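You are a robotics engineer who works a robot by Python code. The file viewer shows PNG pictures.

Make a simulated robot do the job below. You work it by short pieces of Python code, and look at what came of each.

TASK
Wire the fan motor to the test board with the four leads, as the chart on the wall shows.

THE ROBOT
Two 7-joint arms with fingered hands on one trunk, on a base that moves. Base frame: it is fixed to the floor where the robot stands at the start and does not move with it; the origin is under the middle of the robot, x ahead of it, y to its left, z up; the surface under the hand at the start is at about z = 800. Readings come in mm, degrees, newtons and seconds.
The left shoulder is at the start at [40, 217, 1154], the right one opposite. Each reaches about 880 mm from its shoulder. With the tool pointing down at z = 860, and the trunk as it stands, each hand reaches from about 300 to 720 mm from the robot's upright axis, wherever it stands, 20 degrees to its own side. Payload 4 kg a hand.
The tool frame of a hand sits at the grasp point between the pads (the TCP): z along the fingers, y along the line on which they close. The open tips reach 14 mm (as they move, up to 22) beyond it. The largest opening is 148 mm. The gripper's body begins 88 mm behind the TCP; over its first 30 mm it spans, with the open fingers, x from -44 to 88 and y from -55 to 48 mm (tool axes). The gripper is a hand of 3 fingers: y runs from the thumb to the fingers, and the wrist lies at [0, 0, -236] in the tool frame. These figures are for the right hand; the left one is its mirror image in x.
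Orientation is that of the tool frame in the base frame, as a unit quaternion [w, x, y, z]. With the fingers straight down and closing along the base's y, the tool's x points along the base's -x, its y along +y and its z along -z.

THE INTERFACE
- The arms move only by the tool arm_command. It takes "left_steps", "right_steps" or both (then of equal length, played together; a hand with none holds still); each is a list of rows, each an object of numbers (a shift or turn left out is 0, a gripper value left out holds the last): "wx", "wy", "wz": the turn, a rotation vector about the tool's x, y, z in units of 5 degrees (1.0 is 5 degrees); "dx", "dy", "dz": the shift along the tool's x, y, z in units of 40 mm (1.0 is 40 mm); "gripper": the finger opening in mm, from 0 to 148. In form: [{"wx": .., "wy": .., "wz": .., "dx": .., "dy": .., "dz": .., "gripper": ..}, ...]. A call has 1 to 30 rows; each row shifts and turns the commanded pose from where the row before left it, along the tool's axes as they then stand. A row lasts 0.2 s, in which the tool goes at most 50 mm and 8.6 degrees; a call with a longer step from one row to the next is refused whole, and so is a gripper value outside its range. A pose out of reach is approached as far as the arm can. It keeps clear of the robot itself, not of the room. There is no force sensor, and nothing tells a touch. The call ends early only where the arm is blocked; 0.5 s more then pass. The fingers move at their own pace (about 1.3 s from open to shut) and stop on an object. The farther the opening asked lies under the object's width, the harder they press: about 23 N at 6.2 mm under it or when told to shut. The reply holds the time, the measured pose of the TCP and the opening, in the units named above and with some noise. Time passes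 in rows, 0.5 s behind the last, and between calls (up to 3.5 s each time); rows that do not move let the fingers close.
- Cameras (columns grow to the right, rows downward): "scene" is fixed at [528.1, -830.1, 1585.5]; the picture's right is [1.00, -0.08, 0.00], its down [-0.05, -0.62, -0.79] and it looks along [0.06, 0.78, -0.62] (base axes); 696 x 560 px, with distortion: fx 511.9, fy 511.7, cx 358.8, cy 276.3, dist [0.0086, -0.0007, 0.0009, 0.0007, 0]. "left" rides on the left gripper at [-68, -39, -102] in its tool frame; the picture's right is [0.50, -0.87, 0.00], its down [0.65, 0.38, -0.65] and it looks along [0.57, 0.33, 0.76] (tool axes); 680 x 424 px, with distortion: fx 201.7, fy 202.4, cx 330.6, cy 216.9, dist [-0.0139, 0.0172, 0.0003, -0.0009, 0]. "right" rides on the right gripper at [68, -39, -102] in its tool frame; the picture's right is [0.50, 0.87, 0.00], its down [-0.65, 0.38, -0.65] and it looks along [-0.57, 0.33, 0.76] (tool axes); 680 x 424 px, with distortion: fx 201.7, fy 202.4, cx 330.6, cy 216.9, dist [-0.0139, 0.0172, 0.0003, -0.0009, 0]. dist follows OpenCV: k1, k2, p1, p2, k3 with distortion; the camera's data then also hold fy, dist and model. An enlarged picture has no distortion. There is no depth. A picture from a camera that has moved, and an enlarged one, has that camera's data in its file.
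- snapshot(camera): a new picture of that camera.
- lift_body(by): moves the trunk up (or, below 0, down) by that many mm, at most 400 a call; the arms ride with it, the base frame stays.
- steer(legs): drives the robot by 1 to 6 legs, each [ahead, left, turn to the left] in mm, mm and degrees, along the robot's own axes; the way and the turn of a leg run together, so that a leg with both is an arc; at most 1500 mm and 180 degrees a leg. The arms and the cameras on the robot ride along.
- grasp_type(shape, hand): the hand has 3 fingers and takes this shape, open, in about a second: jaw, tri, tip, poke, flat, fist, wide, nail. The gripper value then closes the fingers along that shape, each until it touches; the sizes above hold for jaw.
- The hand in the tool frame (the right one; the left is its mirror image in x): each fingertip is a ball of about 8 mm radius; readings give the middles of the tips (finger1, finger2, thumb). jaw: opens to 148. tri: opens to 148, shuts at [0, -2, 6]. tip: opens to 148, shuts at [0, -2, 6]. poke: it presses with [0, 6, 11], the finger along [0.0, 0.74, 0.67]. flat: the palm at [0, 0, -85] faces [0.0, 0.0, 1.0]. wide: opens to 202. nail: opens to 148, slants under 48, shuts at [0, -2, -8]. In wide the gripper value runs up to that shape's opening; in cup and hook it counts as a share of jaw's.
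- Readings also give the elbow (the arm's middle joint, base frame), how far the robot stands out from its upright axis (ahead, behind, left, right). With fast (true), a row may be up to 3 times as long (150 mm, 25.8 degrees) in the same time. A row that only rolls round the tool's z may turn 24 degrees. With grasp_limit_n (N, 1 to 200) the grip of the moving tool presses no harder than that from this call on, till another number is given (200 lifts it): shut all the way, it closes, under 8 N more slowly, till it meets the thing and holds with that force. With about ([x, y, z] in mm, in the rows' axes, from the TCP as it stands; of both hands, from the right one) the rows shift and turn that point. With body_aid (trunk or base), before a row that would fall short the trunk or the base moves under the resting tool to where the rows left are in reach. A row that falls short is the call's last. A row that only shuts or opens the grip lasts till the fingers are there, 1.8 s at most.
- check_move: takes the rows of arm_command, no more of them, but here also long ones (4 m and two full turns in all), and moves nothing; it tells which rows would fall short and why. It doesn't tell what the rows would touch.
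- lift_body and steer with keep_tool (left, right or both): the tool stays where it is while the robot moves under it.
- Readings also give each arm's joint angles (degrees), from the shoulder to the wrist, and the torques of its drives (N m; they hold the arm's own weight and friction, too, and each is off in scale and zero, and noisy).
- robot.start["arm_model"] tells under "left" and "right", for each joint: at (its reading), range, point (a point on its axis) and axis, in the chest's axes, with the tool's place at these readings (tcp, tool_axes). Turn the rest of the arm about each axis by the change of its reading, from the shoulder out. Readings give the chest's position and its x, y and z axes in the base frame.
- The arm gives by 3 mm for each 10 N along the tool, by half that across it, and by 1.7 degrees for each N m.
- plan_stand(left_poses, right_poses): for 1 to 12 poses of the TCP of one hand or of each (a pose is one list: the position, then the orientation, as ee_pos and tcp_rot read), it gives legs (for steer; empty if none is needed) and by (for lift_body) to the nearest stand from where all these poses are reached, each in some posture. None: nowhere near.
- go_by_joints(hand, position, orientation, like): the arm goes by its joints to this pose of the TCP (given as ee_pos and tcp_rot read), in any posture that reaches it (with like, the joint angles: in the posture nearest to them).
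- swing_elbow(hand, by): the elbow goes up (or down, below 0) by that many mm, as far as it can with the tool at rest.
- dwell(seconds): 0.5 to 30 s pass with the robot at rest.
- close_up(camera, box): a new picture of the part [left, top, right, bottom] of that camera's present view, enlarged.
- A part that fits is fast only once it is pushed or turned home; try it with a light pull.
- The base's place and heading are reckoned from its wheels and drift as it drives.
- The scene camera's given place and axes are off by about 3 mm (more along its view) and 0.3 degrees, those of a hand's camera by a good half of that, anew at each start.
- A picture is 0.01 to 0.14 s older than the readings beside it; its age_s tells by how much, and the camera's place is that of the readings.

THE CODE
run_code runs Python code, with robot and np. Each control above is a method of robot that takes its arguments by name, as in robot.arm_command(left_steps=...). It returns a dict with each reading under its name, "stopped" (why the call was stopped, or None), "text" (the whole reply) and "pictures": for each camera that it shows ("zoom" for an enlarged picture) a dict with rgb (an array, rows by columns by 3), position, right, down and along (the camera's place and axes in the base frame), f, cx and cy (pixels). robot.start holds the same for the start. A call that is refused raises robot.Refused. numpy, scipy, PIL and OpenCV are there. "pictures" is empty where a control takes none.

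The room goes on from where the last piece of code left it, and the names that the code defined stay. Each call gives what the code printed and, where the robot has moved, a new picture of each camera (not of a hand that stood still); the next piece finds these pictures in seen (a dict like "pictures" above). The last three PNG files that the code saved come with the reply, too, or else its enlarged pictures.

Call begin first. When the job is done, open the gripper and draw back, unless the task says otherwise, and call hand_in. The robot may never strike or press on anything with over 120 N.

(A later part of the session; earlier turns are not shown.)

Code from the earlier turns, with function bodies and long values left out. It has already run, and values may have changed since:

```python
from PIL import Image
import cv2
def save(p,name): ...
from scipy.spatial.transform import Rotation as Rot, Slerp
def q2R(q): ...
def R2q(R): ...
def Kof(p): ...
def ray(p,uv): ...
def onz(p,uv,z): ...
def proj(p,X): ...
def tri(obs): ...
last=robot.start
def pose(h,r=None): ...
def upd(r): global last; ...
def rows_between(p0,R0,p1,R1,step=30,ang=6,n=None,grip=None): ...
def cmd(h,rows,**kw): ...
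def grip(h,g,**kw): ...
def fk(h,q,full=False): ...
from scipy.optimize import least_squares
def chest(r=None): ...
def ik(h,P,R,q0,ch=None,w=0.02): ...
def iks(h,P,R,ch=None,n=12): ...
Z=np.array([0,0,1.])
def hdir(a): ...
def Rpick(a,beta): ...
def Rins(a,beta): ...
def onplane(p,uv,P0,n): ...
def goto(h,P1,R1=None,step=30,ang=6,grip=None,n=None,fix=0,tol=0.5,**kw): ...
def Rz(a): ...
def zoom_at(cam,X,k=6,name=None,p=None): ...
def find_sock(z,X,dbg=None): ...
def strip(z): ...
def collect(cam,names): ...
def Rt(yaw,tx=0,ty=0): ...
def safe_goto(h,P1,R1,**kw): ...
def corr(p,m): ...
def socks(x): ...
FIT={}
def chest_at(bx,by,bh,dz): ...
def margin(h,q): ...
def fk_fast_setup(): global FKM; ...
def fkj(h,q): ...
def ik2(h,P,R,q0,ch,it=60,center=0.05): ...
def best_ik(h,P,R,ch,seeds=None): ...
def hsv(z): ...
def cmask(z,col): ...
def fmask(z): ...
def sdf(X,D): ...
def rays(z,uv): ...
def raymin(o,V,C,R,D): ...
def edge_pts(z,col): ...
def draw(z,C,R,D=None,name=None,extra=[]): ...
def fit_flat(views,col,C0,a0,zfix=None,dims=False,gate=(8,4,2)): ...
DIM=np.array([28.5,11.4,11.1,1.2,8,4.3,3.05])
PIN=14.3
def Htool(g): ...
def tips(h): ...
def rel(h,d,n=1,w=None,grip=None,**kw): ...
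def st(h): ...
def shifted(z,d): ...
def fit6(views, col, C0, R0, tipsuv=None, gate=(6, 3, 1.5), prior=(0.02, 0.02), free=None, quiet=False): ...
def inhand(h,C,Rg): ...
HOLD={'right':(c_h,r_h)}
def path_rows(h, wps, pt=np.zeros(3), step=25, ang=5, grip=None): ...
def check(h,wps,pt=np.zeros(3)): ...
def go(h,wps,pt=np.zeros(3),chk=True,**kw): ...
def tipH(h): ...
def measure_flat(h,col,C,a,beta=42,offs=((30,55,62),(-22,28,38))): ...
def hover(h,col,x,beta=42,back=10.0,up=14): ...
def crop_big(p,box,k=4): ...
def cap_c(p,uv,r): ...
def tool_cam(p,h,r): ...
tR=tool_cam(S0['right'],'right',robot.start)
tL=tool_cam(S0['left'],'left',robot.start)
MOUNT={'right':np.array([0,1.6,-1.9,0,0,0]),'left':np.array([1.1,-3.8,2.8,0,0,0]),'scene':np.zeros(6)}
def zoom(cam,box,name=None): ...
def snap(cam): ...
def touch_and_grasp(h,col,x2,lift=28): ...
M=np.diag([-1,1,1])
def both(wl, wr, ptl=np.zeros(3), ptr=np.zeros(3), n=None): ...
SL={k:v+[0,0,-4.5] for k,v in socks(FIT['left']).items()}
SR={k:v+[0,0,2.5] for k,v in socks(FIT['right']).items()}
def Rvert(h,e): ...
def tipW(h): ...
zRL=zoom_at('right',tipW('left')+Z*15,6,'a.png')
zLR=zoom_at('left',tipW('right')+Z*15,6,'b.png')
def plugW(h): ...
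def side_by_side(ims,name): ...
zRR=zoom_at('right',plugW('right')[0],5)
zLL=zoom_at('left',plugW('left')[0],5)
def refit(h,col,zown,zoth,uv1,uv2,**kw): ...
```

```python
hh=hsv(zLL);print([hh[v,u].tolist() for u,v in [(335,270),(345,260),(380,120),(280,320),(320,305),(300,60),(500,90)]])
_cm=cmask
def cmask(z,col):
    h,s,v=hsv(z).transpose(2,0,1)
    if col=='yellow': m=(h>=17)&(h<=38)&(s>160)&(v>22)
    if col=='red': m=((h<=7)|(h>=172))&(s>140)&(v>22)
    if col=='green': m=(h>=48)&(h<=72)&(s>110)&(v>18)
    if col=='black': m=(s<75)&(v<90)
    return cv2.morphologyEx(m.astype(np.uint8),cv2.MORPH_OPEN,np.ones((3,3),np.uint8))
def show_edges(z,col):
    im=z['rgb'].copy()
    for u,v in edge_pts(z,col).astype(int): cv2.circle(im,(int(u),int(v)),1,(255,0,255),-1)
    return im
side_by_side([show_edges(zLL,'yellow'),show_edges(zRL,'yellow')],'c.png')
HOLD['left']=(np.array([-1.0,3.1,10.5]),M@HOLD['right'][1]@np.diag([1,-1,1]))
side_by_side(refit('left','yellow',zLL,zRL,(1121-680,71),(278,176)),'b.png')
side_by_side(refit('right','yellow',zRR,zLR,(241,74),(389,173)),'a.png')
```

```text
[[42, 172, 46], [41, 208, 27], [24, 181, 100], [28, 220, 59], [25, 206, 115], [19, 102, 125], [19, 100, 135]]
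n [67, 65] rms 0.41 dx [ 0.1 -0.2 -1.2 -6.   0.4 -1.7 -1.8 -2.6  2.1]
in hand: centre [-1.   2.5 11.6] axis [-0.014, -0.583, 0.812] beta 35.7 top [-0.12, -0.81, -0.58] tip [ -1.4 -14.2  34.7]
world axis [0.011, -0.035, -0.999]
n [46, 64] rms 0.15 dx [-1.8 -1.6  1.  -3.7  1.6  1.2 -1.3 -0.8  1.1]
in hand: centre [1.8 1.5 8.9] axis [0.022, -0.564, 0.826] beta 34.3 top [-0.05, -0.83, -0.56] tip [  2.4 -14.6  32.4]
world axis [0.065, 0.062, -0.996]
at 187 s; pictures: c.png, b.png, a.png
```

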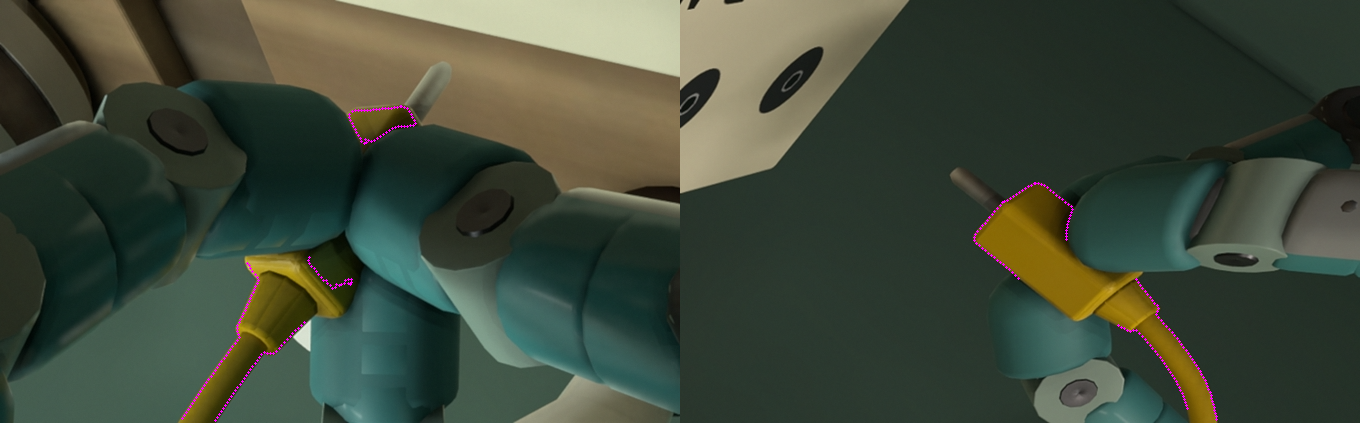

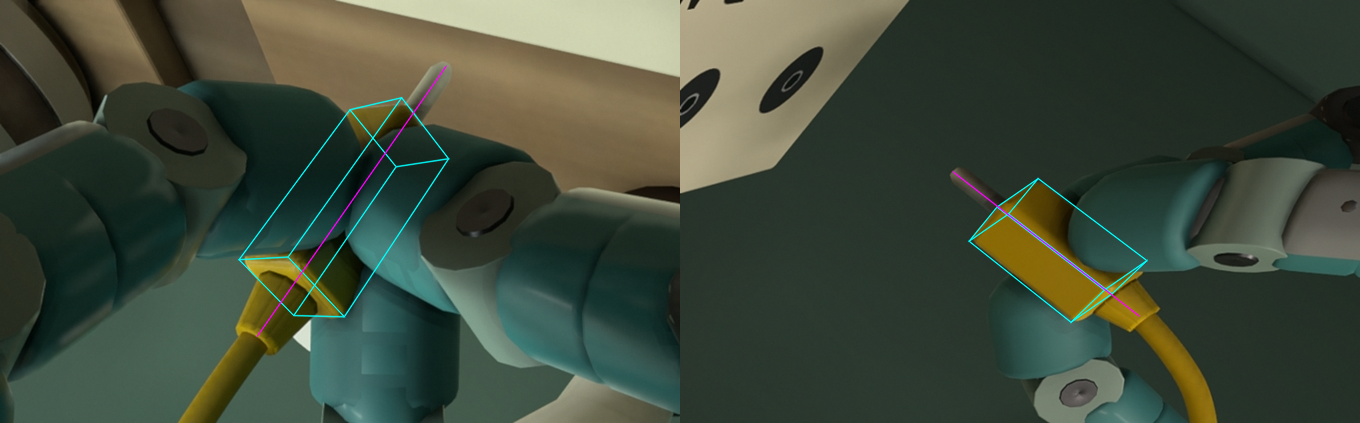

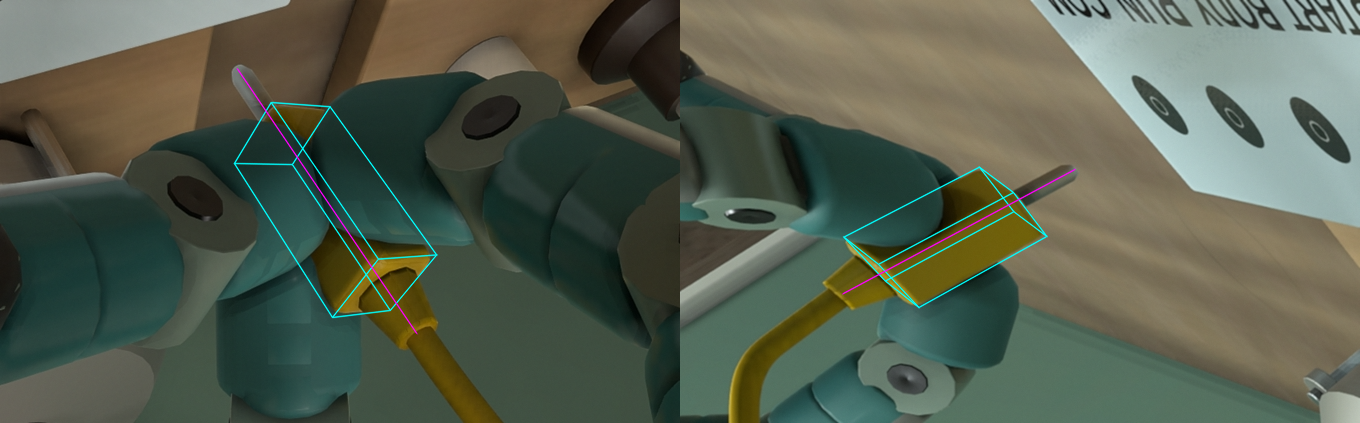

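```python
from scipy.ndimage import map_coordinates,gaussian_filter
def find_disc(z,S,win=9):
    res=0.2;n=int((win+13)/res);ax=np.arange(-n,n+1)*res
    X,Y=np.meshgrid(ax,ax,indexing='ij');Pw=np.stack([X+S[0],Y+S[1],0*X+S[2]],-1).reshape(-1,3)-z['position']
    d=Pw@z['along'];u=Pw@z['right']/d*z['f']+z['cx'];v=Pw@z['down']/d*z['f']+z['cy']
    g=np.log(gaussian_filter(z['rgb'].astype(float).mean(2),0.7)+12)
    im=map_coordinates(g,[v,u],order=1,mode='nearest').reshape(X.shape)
    th=np.linspace(0,2*np.pi,90,endpoint=False);cs=np.c_[np.cos(th),np.sin(th)]
    def samp(p): return map_coordinates(im,[p[...,0]/res+n,p[...,1]/res+n],order=1,mode='nearest')
    gc=np.arange(-win,win+.1,0.5);Cc=np.stack(np.meshgrid(gc,gc,indexing='ij'),-1).reshape(-1,2)
    sc=np.clip(samp(Cc[:,None]+cs*9.9)-samp(Cc[:,None]+cs*8.1),-.3,.6).mean(1);c=Cc[sc.argmax()]
    rr=np.arange(7.5,10.6,0.05);rad=9
    for it in range(2):
        pr=samp(c+cs[:,None]*rr[:,None]);lin=np.exp(pr);gr=gaussian_filter(np.gradient(lin,axis=1),(0,3));k=gr.argmax(1)
        con=pr[:,-1]-pr[:,0];good=(con>0.6*np.percentile(con,75))&(k>2)&(k<len(rr)-3)
        pts=(c+cs*rr[k][:,None])[good]
        s=least_squares(lambda x:np.r_[np.linalg.norm(pts-x[:2],axis=1)-x[2],0.3*(x[2]-9)],np.r_[c,9],loss='cauchy',f_scale=0.1);c=s.x[:2];rad=s.x[2]
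    return S+np.r_[c,0],rad,int((np.abs(s.fun[:-1])<0.25).sum())
OTH={'left':'right','right':'left'}
def fit_pos(z,col,C,R):
    V=rays(z,edge_pts(z,col));o=np.array(z['position']);x=np.zeros(3);vd=(C-o)/np.linalg.norm(C-o)
    for g in (7,3,1.2):
        d,X=raymin(o,V,C+x,R,DIM);Vs=V[(np.abs(d)<g)&(X[:,0]>-DIM[0]/2-DIM[4]+1.5)]
        x=least_squares(lambda x:np.r_[raymin(o,Vs,C+x,R,DIM)[0],x@vd*2],x,loss='soft_l1',f_scale=0.2).x
    return x
LK={}
def look(h,name,col,cams=None,win=9,lift=8):
    global LK
    cams=cams or [h,OTH[h]];LK=dict(h=h,name=name,v=[]);C,R=plugW(h);S=SK[name]
    for cam in cams:
        z=zoom_at(cam,S+Z*lift,6 if cam!=h else 5)
        Sd,rad,n=find_disc(z,S+SOFF.get((cam,name),0),win)
        tp=C+R[:,0]*(DIM[0]/2+PIN-1.5)
        off=np.zeros(3)
        if cam!=h and col!='black':
            try: off=fit_pos(z,col,C+Sd-LK['v'][0]['S'],R)+Sd-LK['v'][0]['S']
            except Exception as e: print('fit failed',e)
        elif cam!=h: off=Sd-LK['v'][0]['S']
        LK['v'].append(dict(cam=cam,z=z,S=Sd,uv=proj(z,tp+off),off=off,C=C,R=R))
        if n>35: SOFF[(cam,name)]=Sd-S
        print(cam,'socket',Sd,'r %.2f n %d'%(rad,n),'tip px',LK['v'][-1]['uv'])
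    return solve()
def solve(clicks=None):
    A=np.zeros((3,3));b=np.zeros(3);ims=[];Ms=[]
    for i,w in enumerate(LK['v']):
        if clicks and clicks[i] is not None: w['uv']=np.array(clicks[i],float)
        o,v=ray(w['z'],tuple(w['uv']));Mx=np.eye(3)-np.outer(v,v);A+=Mx;b+=Mx@(o-w['S']);Ms.append((Mx,o-w['S']))
    w=LK['v'][0];d0=w['C']+w['R'][:,0]*(DIM[0]/2+PIN-1.5)-w['S']
    d=np.linalg.solve(A+0.02*np.eye(3),b+0.02*d0)
    for w in LK['v']:
        im=w['z']['rgb'].copy()
        for X,colr in [(w['S'],(0,255,0))]+[(w['S']+Z*k,(0,255,255)) for k in (d[2],)]:
            u=proj(w['z'],X);cv2.drawMarker(im,(int(round(u[0])),int(round(u[1]))),colr,cv2.MARKER_CROSS,9,1)
        cv2.circle(im,tuple(np.round(w['uv']).astype(int).tolist()),3,(255,0,255),1);ims.append(im)
    side_by_side(ims[:2],'a.png')
    if len(ims)>2: side_by_side(ims[2:],'b.png')
    print('tip - socket',(d-Z*1.5).round(2).tolist(),'miss',[round(float(np.linalg.norm(Mx@(d-o))),2) for Mx,o in Ms],'own only',(d0-Z*1.5).round(1).tolist())
    return d-Z*1.5
SK={k:(SL[k]+SR[k])/2 for k in SL};SOFF={}
print(SK)
go('right',[(SK['START']+Z*14,Rvert('right',75))],tipH('right'),step=15)
upd(robot.dwell(seconds=0.5))
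d=look('right','START','yellow')
```

```text
{'LAMP': array([623.5, 454.4, 844.2]), 'CAP': array([631.1, 410.2, 844.2]), 'NEUT': array([638.7, 366. , 844.2]), 'EARTH': array([646.3, 321.8, 844.2]), 'START': array([668.1, 194.6, 844.3]), 'BODY': array([675.7, 150.4, 844.3]), 'RUN': array([683.3, 106.2, 844.3]), 'COM': array([691. ,  62. , 844.3])}
right pt at [667.2 191.8 855.2] err [-0.9 -2.7 -3.1] ang 0.32 q [  75.4   29.   -71.2   62.6 -108.9   77.1  119.8]
right socket [669.5 194.3 844.3] r 9.13 n 90 tip px [337.6 228.6]
left socket [667.5 193.6 844.3] r 9.05 n 83 tip px [326.6 231.1]
tip - socket [1.61, -0.31, 9.89] miss [2.11, 2.15] own only [-2.1, -2.5, 10.9]
at 190 s; pictures: scene, right, a.png
```

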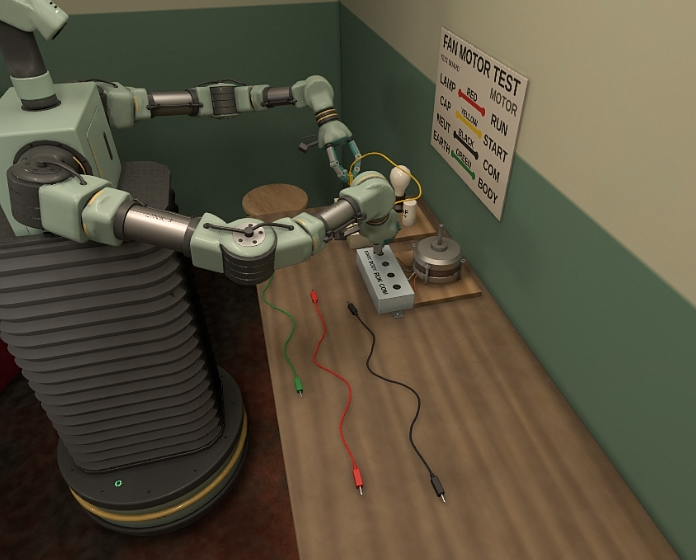

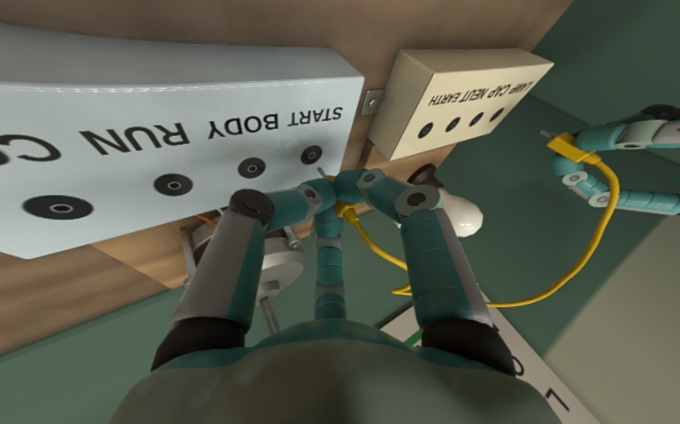

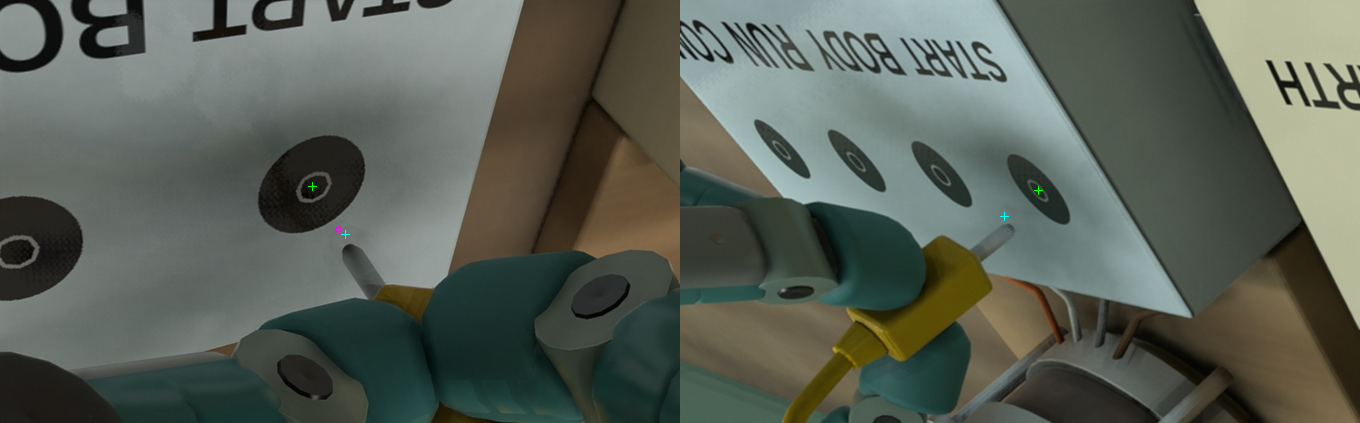

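```python
print(last['right_ee_pos'],last['right_tcp_rot'],last['time_s'])
TC={}
for h in ('right','left'):
    acc=[]
    for i in range(3):
        r=robot.snapshot(camera=h);p=r['pictures'][h]
        if h+'_ee_pos' in r:
            t=tool_cam(p,h,r);acc.append(np.r_[t['position'],t['right'],t['down'],t['along']]);print(r[h+'_ee_pos'],r['time_s'],t['position'])
        else: print(r.keys(),p['position'])
    if acc: TC[h]=np.mean(acc,0)
print(LK['v'][0]['z']['position'],snap('right')['position'])
```

```text
[667.5, 185.4, 890.3] [0.047, 0.12, 0.948, 0.291] 189.5
dict_keys(['stopped', 'text', 'taken', 'pictures']) [579.5 115.4 952.6]
dict_keys(['stopped', 'text', 'taken', 'pictures']) [579.5 115.4 952.6]
dict_keys(['stopped', 'text', 'taken', 'pictures']) [579.5 115.4 952.6]
dict_keys(['stopped', 'text', 'taken', 'pictures']) [501.1 485.6 992.6]
dict_keys(['stopped', 'text', 'taken', 'pictures']) [501.1 485.6 992.6]
dict_keys(['stopped', 'text', 'taken', 'pictures']) [501.1 485.6 992.6]
[579.2 114.1 954.6] [579.1 114.1 954.6]
at 190 s; pictures: none, as the robot has not moved
```

```python
TCAM={'right':corr(tR,MOUNT['right']),'left':corr(tL,MOUNT['left'])}
def tool_of(h,z):
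    t=TCAM[h];A=np.stack([z['right'],z['down'],z['along']],1);B=np.stack([t['right'],t['down'],t['along']],1)
    R=Rot.from_matrix(A@np.linalg.inv(B)).as_matrix();return z['position']-R@t['position'],R
for h in ('right','left'):
    P,R=tool_of(h,snap(h));P0,R0=pose(h);print(h,P-P0,np.degrees(Rot.from_matrix(R@R0.T).as_rotvec()).round(2).tolist())
_pose=pose
def pose(h,r=None):
    if r is not None: return _pose(h,r)
    return tool_of(h,snap(h))
for h,zo,zt,u1,u2 in [('right',zRR,zLR,(241,74),(389,173)),('left',zLL,zRL,(441,71),(278,176))]:
    P,R=tool_of(h,zo);c,r=HOLD[h]
    Cg,Rg,offs=fit6([zo,zt],'yellow',P+R@c,R@r,[u1,u2],free=[1],prior=(0.1,0.02))
    HOLD[h]=(R.T@(Cg-P),R.T@Rg);print(h,HOLD[h][0],np.round(HOLD[h][1][:,0],3).tolist(),tipH(h))
d=look('right','START','yellow')
```

```text
right [1.5 0.  1.5] [0.07, -0.12, 0.06]
left [ 0.1 -1.4 -0.2] [0.07, 0.02, -0.0]
n [46, 64] rms 0.15 dx [ 0.4  1.1  1.8 -0.1  0.1 -0.  -1.5 -0.8  1.2]
right [1.6 3.6 8.2] [0.022, -0.563, 0.826] [  2.2 -12.5  31.8]
n [67, 64] rms 0.41 dx [ 0.5  0.7  0.1 -0.   0.1  0.  -1.8 -2.8  2.2]
left [-0.3  2.3 11.2] [-0.014, -0.582, 0.813] [ -0.7 -14.3  34.4]
right socket [669.5 194.4 844.3] r 9.13 n 90 tip px [351.1 253.9]
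left socket [667.5 193.6 844.3] r 9.05 n 90 tip px [327.2 231.4]
tip - socket [2.55, 0.91, 11.68] miss [0.15, 0.17] own only [0.0, -1.2, 14.1]
at 190 s; pictures: a.png
```

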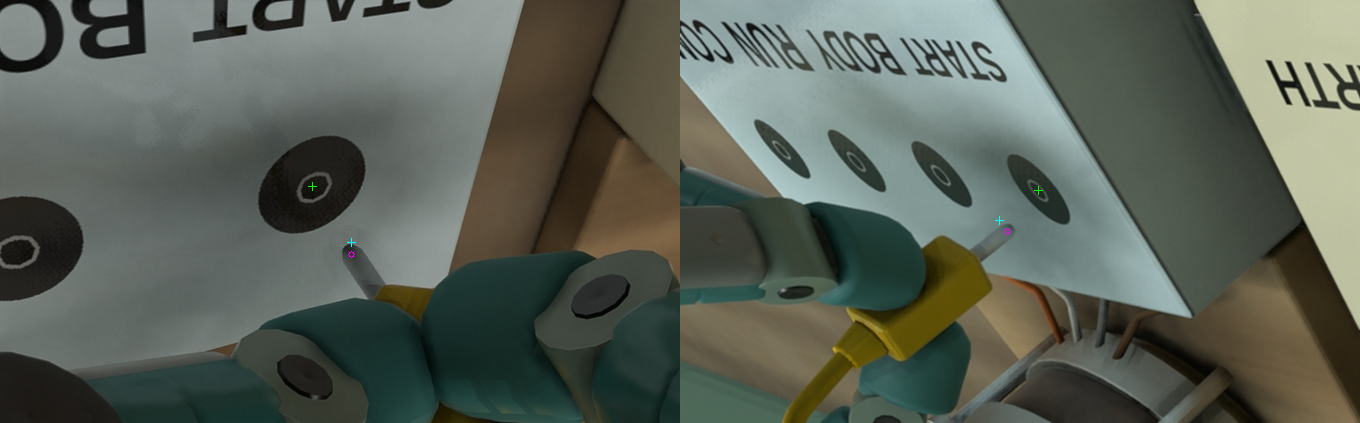

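```python
rel('right',[-d[0],-d[1],4.5-d[2]],n=3);st('right')
for i in range(3):
    upd(robot.dwell(seconds=0.7));print(last['right_ee_pos'],pose('right')[0])
d=look('right','START','yellow')
```

```text
[665.8 184.8 882.8] open 8.9 tips [ 11.2   4.2   3.3 -10.7   3.5   4.2   0.5  -5.3   2.7] tq [21.86, 1.2, 6.21, 1.56, 0.27, -0.23, 0.18]
[665.7, 184.6, 882.9] [664.1 184.2 884.9]
[665.7, 184.6, 882.9] [664.2 184.2 884.9]
[665.7, 184.6, 882.9] [664.1 184.2 884.9]
right socket [667.9 195.3 844.3] r 9.18 n 85 tip px [331.2 199.4]
left socket [667.5 193.7 844.3] r 9.05 n 78 tip px [338.4 202.4]
tip - socket [-0.3, -0.76, 4.4] miss [0.22, 0.25] own only [-3.3, -3.3, 7.2]
at 193 s; pictures: scene, right, a.png
```

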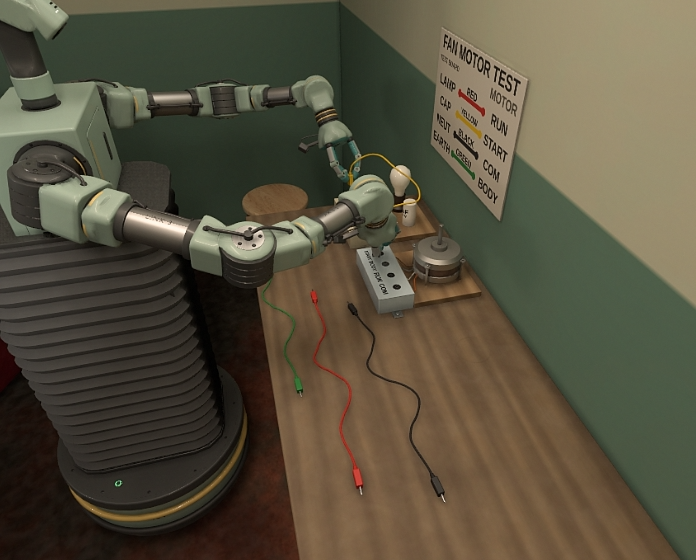

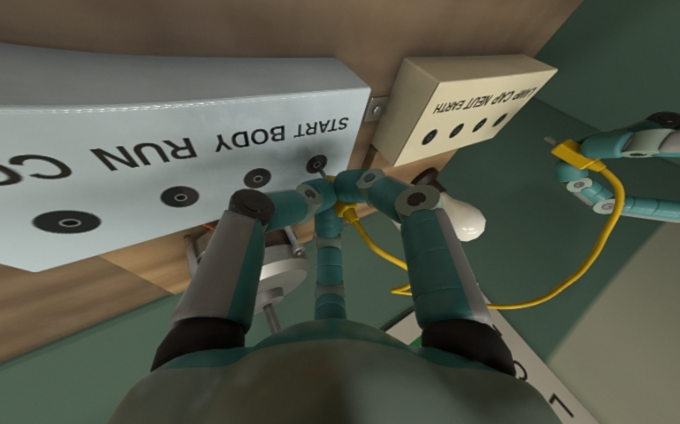

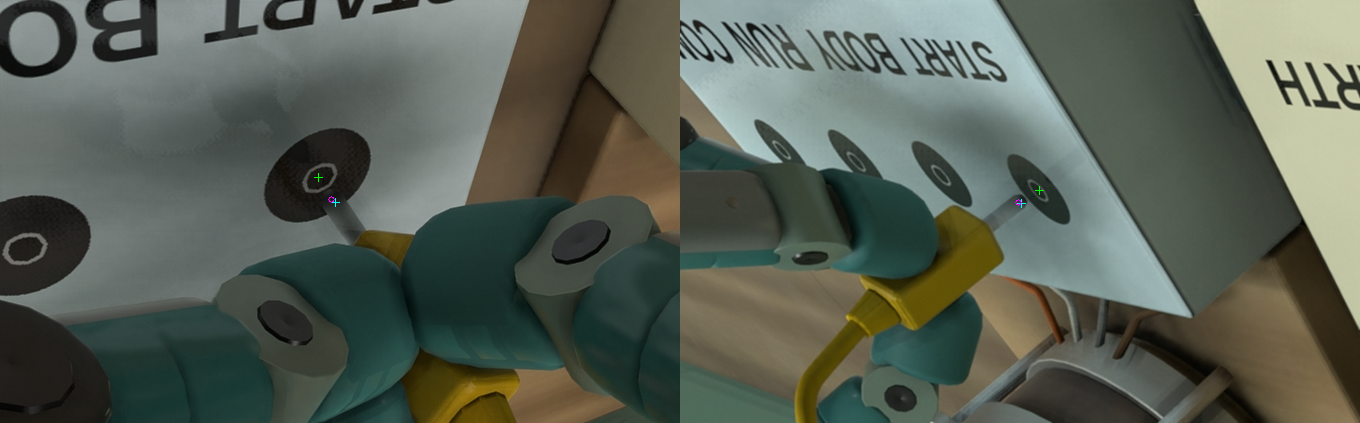

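```python
rel('right',[-d[0],-d[1],-1.5],n=1);st('right')
rel('right',[0,0,-6.5],n=4);st('right')
d=look('right','START','yellow',win=5)
```

```text
[666.5 184.9 882.6] open 8.9 tips [ 11.2   4.2   3.3 -10.7   3.5   4.2   0.5  -5.3   2.7] tq [21.33, 0.2, 6.3, 0.74, 0.33, -0.38, 0.1]
[666.1 184.1 875.6] open 9.2 tips [ 11.2   4.2   3.3 -10.7   3.5   4.2   0.5  -5.3   2.7] tq [20.84, 0.18, 5.38, 1.25, 0.31, -0.31, 0.04]
right socket [670.2 195.3 844.3] r 9.15 n 73 tip px [306.2 179.5]
left socket [667.5 193.6 844.3] r 9.06 n 70 tip px [360.8 188. ]
tip - socket [0.04, -0.66, -2.7] miss [0.25, 0.27] own only [-2.6, -2.8, -0.3]
at 195 s; pictures: scene, right, a.png
```

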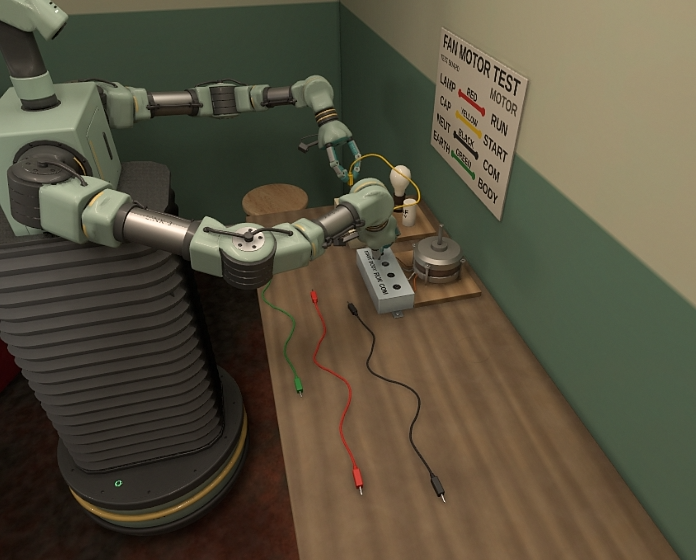

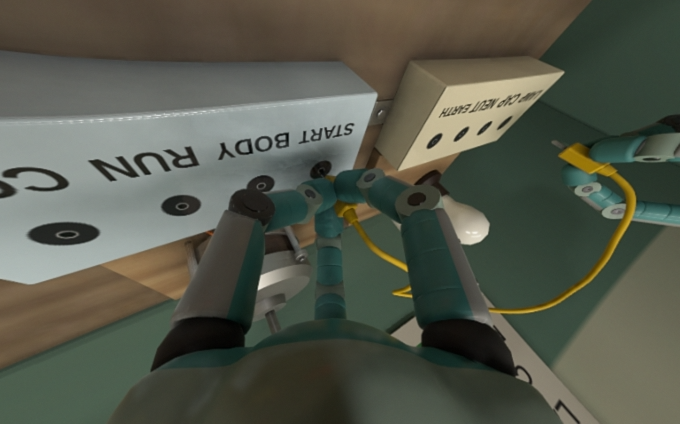

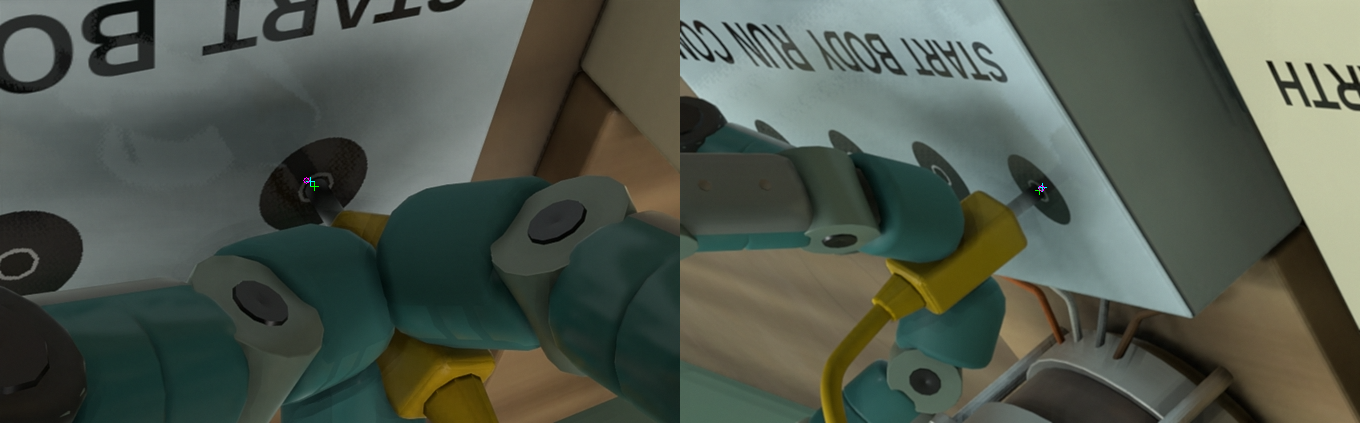

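```python
rel('right',[0,0.5,-3],n=2);st('right')
rel('right',[0,0,-3],n=2);st('right')
rel('right',[0,0,-3],n=2);st('right')
d=look('right','START','yellow',win=4)
```

```text
[665.4 185.1 875.6] open 9.5 tips [ 11.2   4.2   3.3 -10.7   3.5   4.2   0.5  -5.3   2.7] tq [18.64, 0.42, 4.84, 1.4, 0.12, -0.07, 0.17]
[665.5 186.4 871.8] open 9.5 tips [ 11.2   4.2   3.3 -10.7   3.5   4.2   0.5  -5.3   2.7] tq [18.03, 0.3, 4.46, 1.0, 0.12, 0.0, 0.09]
[664.3 185.4 869.7] open 8.9 tips [ 11.2   4.2   3.3 -10.7   3.5   4.2  -1.   -4.6   3. ] tq [17.11, -0.19, 3.3, 0.9, -0.18, 0.14, 0.18]
right socket [669.9 195.4 844.3] r 9.15 n 50 tip px [286.1 144.5]
left socket [667.5 193.6 844.3] r 9.07 n 69 tip px [376.7 174.7]
tip - socket [-0.27, -0.77, -8.81] miss [0.57, 0.58] own only [-2.6, -2.5, -7.2]
at 198 s; pictures: scene, right, a.png
```

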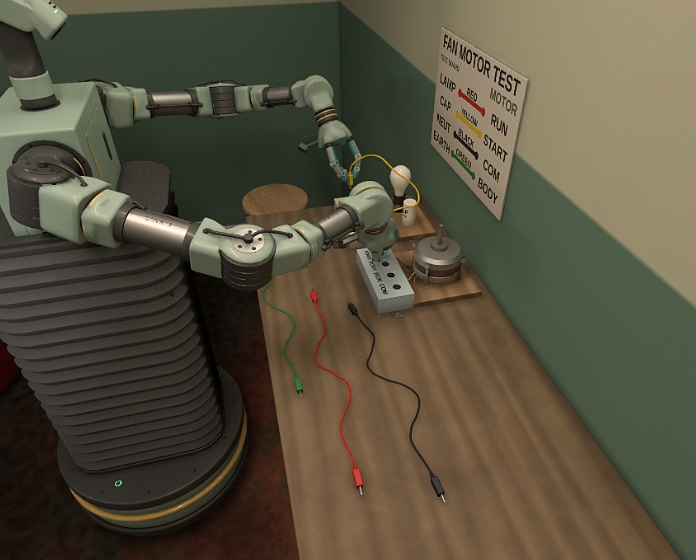

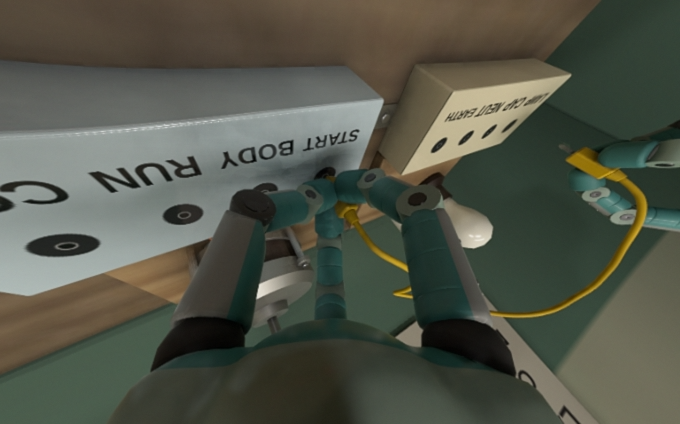

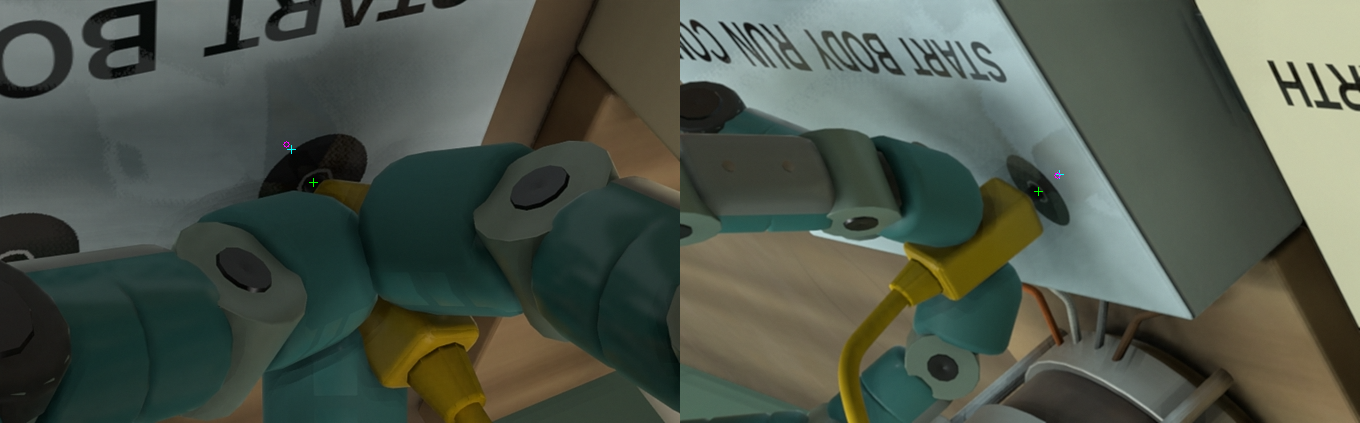

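```python
def depth(h,name,col):
    # plug height seen from the other hand, the pin taken to be on the socket's axis
    z=zoom_at(OTH[h],SK[name]+Z*12,6);Sd=SK[name]+SOFF[(OTH[h],name)];C,R=plugW(h)
    Sd2,rad,n=find_disc(z,Sd,3)
    if n>35: Sd=Sd2
    C=C+SOFF[(OTH[h],name)]-SOFF[(h,name)];off=fit_pos(z,col,C,R);o=z['position'];v=C+off-o
    t=((Sd-o)[:2]@v[:2])/(v[:2]@v[:2]);X=o+v*t
    print('   gap under body %.1f, side %.1f'%(X[2]-Sd[2]-DIM[0]/2,np.linalg.norm((X-Sd)[:2])));return z
for i in range(3):
    rel('right',[0,0,-3],n=2);st('right');z=depth('right','START','yellow')
side_by_side([zoom_at('right',SK['START']+Z*15,5)['rgb'],z['rgb']],'a.png')
```

```text
[666.1 185.3 870. ] open 9.2 tips [ 11.2   4.2   3.3 -10.7   3.5   4.2  -1.   -4.6   3. ] tq [15.24, -0.45, 3.09, 0.26, -0.27, -0.07, 0.09]
   gap under body 4.4, side 8.4
[665.  184.7 864.9] open 9.8 tips [ 11.    5.4   4.5 -10.7   3.5   4.2  -1.   -4.6   3. ] tq [16.06, -0.22, 3.21, 0.56, -0.23, -0.04, 0.13]
   gap under body 1.0, side 0.2
[666.  183.  864.5] open 9.8 tips [ 11.    5.4   4.5 -10.7   3.5   4.2  -1.   -4.6   3. ] tq [14.14, 0.51, 2.51, 0.74, -0.31, 0.12, 0.05]
   gap under body 0.6, side 0.3
at 200 s; pictures: scene, right, a.png
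```

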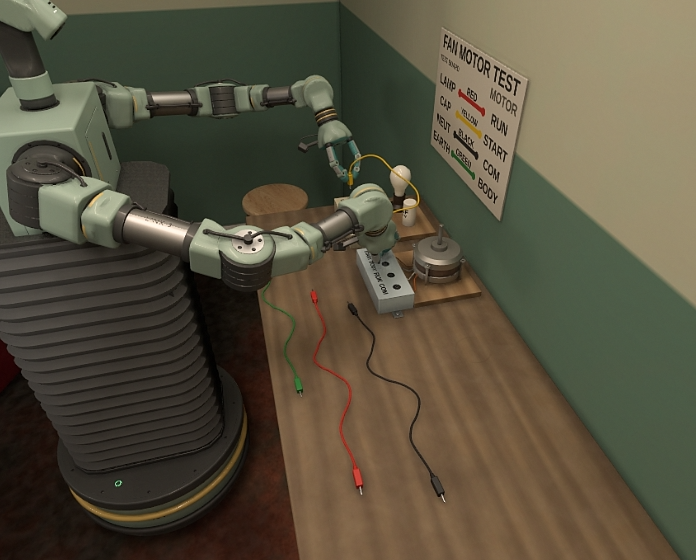

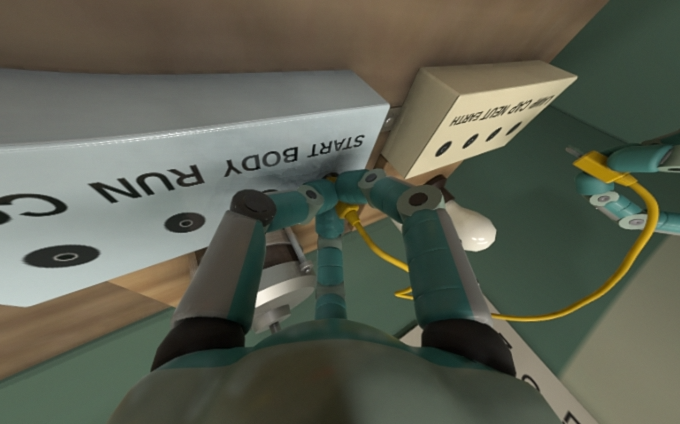

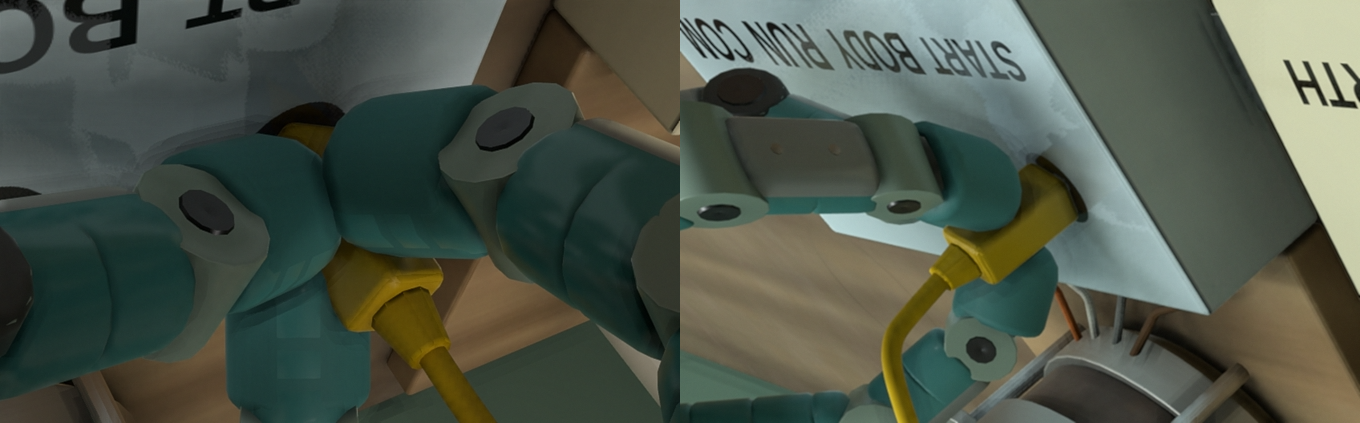

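```python
rel('right',[0,0,-2],n=2);st('right');z=depth('right','START','yellow')
rel('right',[0,0,6],n=3);st('right');z=depth('right','START','yellow')
rel('right',[0,0,2],n=2);st('right');z=depth('right','START','yellow')
rel('right',[0,0,-1.5],n=2);st('right');z=depth('right','START','yellow')
go('left',[(SK['CAP']+Z*14,Rvert('left',-60))],tipH('left'),step=15)
upd(robot.dwell(seconds=0.5))
d=look('left','CAP','yellow')
```

```text
[666.1 182.9 864.2] open 9.9 tips [ 11.    5.4   4.5 -10.1   5.6   4.1  -1.   -4.6   3. ] tq [13.5, -0.74, 2.02, -0.27, -0.49, -0.07, 0.1]
   gap under body 0.5, side 0.3
[666.2 183.  864.7] open 9.8 tips [ 11.    5.4   4.5 -10.1   5.6   4.1  -1.   -4.6   3. ] tq [18.96, -1.3, 3.44, 0.37, -0.1, -0.37, 0.09]
   gap under body 0.5, side 0.3
[666. 183. 865.] open 9.8 tips [ 11.    5.4   4.5 -10.8   5.1   3.6  -1.   -4.6   3. ] tq [20.09, -0.43, 4.93, 1.67, 0.26, -0.01, 0.15]
   gap under body 0.6, side 0.3
[665.9 183.  865. ] open 9.7 tips [ 11.    5.4   4.5 -10.8   5.1   3.6  -1.   -4.6   3. ] tq [18.7, -1.03, 4.66, 1.14, 0.27, 0.03, 0.11]
   gap under body 0.5, side 0.4
left pt at [631.7 409.8 858.1] err [ 0.6 -0.4 -0.1] ang 0.30 q [  74.    25.2  -66.6   59.5 -111.1   80.6  113.8]
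left socket [631.2 411.2 844.2] r 9.05 n 90 tip px [315.7 246.9]
right socket [632.6 417.6 844.2] r 9.25 n 88 tip px [377.3 246.6]
tip - socket [0.56, -1.53, 13.85] miss [0.26, 0.26] own only [0.3, -1.5, 13.7]
at 205 s; pictures: scene, left, a.png
```

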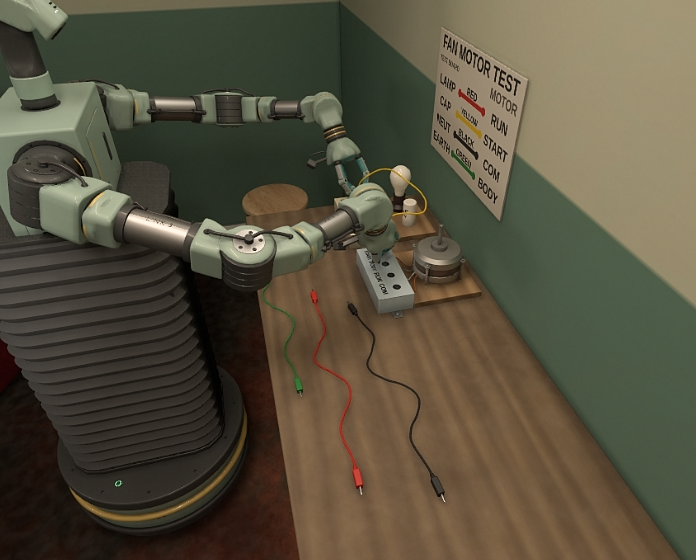

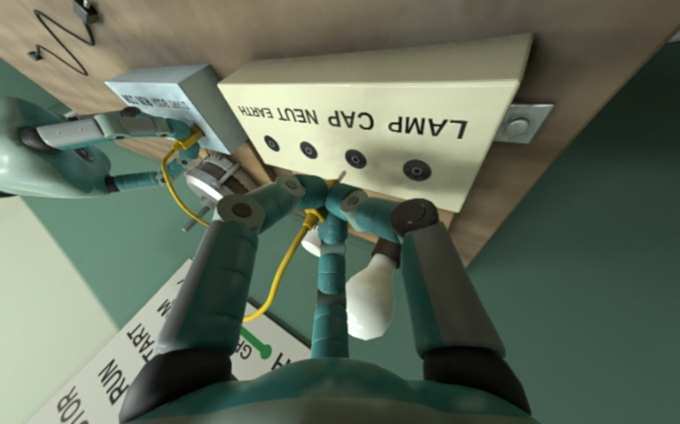

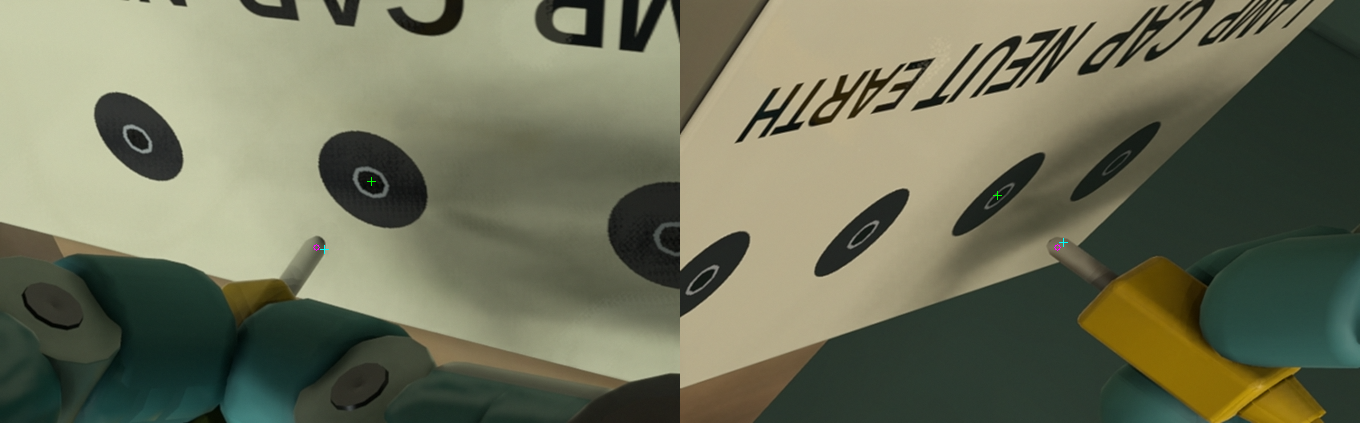

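```python
rel('left',[-d[0],-d[1],4-d[2]],n=3);st('left')
upd(robot.dwell(seconds=0.5))
d=look('left','CAP','yellow',win=5)
```

```text
[626.5 418.5 885.9] open 7.6 tips [-10.8   2.8   3.3  11.1   2.6   5.5   0.3  -5.9   3.6] tq [21.17, 0.05, 6.33, 2.66, 0.33, -0.03, -0.08]
left socket [632.  410.5 844.2] r 9.12 n 82 tip px [350.8 207.1]
right socket [632.6 417.6 844.2] r 9.24 n 90 tip px [341.1 215.6]
tip - socket [0.25, 0.02, 4.46] miss [0.22, 0.23] own only [-0.8, 0.4, 5.0]
at 206 s; pictures: scene, left, a.png
```

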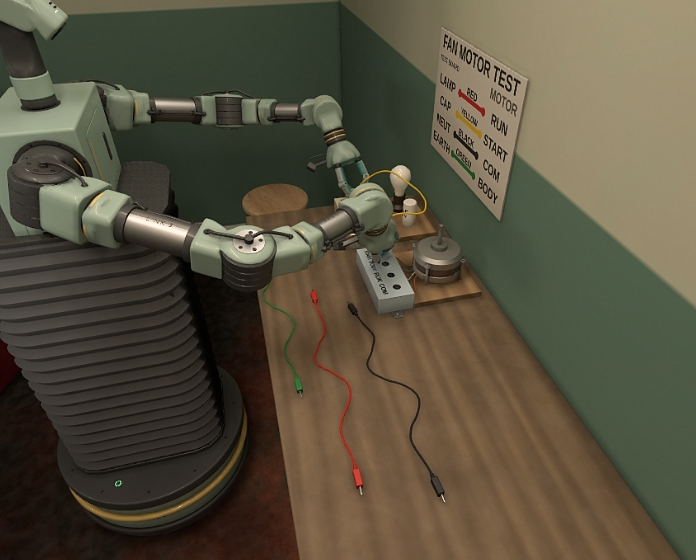

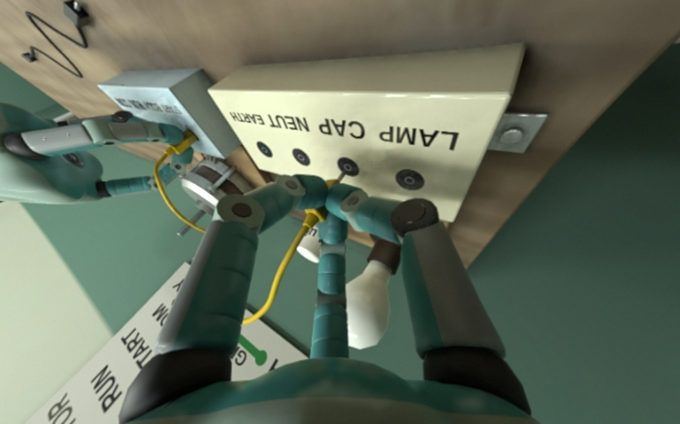

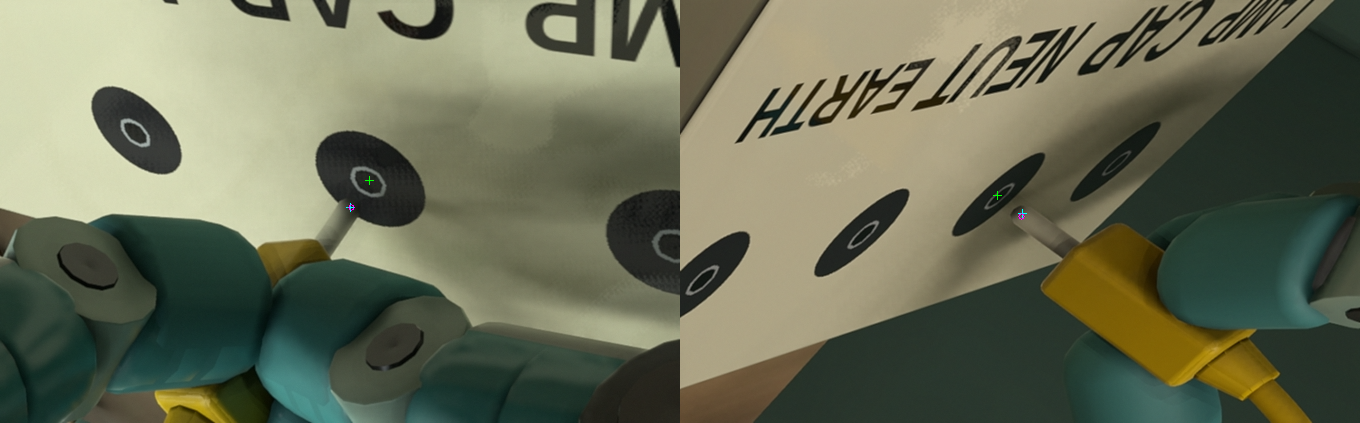

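```python
def depth(h,name,col):
    z=zoom_at(OTH[h],SK[name]+Z*12,6);Sd=SK[name]+SOFF[(OTH[h],name)];C,R=plugW(h)
    Sd2,rad,n=find_disc(z,Sd,3)
    if n>35: Sd=Sd2
    best=None;V=rays(z,edge_pts(z,col));o=np.array(z['position'])
    for gap in np.arange(-1,18,1.0):
        d_,X=raymin(o,V,Sd+Z*(gap+DIM[0]/2),R,DIM);sc=(np.abs(d_)<0.7).sum()
        if best is None or sc>best[0]: best=(sc,gap)
    C=Sd+Z*(best[1]+DIM[0]/2);off=fit_pos(z,col,C,R);v=C+off-o
    t=((Sd-o)[:2]@v[:2])/(v[:2]@v[:2]);X=o+v*t;gap=X[2]-Sd[2]-DIM[0]/2
    print('   gap under body %.1f, side %.1f'%(gap,np.linalg.norm((X-Sd)[:2])));return z,gap
def push(h,name,col,d,steps=(3,3,3,3,3,3,3)):
    t0=last[h+'_joint torques'][0]
    rel(h,[-d[0],-d[1],-(d[2]+3)],n=4);st(h);z,g0=depth(h,name,col)
    for s in steps:
        rel(h,[0,0,-s],n=2);st(h);z,g=depth(h,name,col)
        if (g<1.2 and g0-g<0.4) or t0-last[h+'_joint torques'][0]>11: break
        g0=g
    side_by_side([zoom_at(h,SK[name]+Z*15,5)['rgb'],z['rgb']],'a.png')
push('left','CAP','yellow',d)
```

```text
[626.8 417.8 878.6] open 7.6 tips [-10.8   2.8   3.3  11.1   2.6   5.5   0.3  -5.9   3.6] tq [21.69, -0.46, 5.79, 2.69, 0.46, 0.19, -0.07]
   gap under body 12.2, side 0.2
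[627.4 419.6 877.3] open 7.6 tips [-10.8   2.8   3.3  10.1   3.2   4.4   0.3  -5.9   3.6] tq [19.41, -0.82, 5.27, 2.12, 0.14, 0.01, -0.16]
   gap under body 10.9, side 0.5
[626.6 418.8 873.2] open 7.6 tips [-10.8   2.8   3.3  10.1   3.2   4.4  -0.3  -6.1   2.4] tq [18.93, 0.3, 5.44, 2.69, 0.25, 0.17, -0.13]
   gap under body 7.4, side 0.1
[627.6 420.2 873.3] open 7.7 tips [-10.8   2.8   3.3  10.1   3.2   4.4  -0.3  -6.1   2.4] tq [17.42, 0.53, 4.5, 2.48, -0.03, 0.15, -0.11]
   gap under body 6.5, side 0.0
[625.3 419.6 871.5] open 7.8 tips [-12.1   3.6   3.8  10.1   3.8   4.5   0.5  -5.3   2.5] tq [15.14, 0.37, 3.01, 1.49, -0.08, 0.51, -0.17]
   gap under body 5.4, side 0.1
[626.2 419.2 870.6] open 8.1 tips [-12.1   3.6   3.8  10.1   3.8   4.5   0.5  -5.3   2.5] tq [13.38, -0.28, 2.04, 2.13, -0.45, 0.56, -0.08]
   gap under body 4.4, side 0.0
[625.5 419.8 865.8] open 8.0 tips [-12.1   3.6   3.8  10.1   3.8   4.5   0.5  -5.3   2.5] tq [15.74, -0.96, 2.63, 1.35, -0.27, 0.52, -0.17]
   gap under body 0.1, side 0.2
[625.4 419.7 865.6] open 8.1 tips [-12.1   3.6   3.8  10.1   3.8   4.5   0.5  -5.3   2.5] tq [12.67, -0.51, 2.11, 1.48, -0.34, 0.65, -0.09]
   gap under body 0.3, side 0.1
at 213 s; pictures: scene, left, a.png
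```

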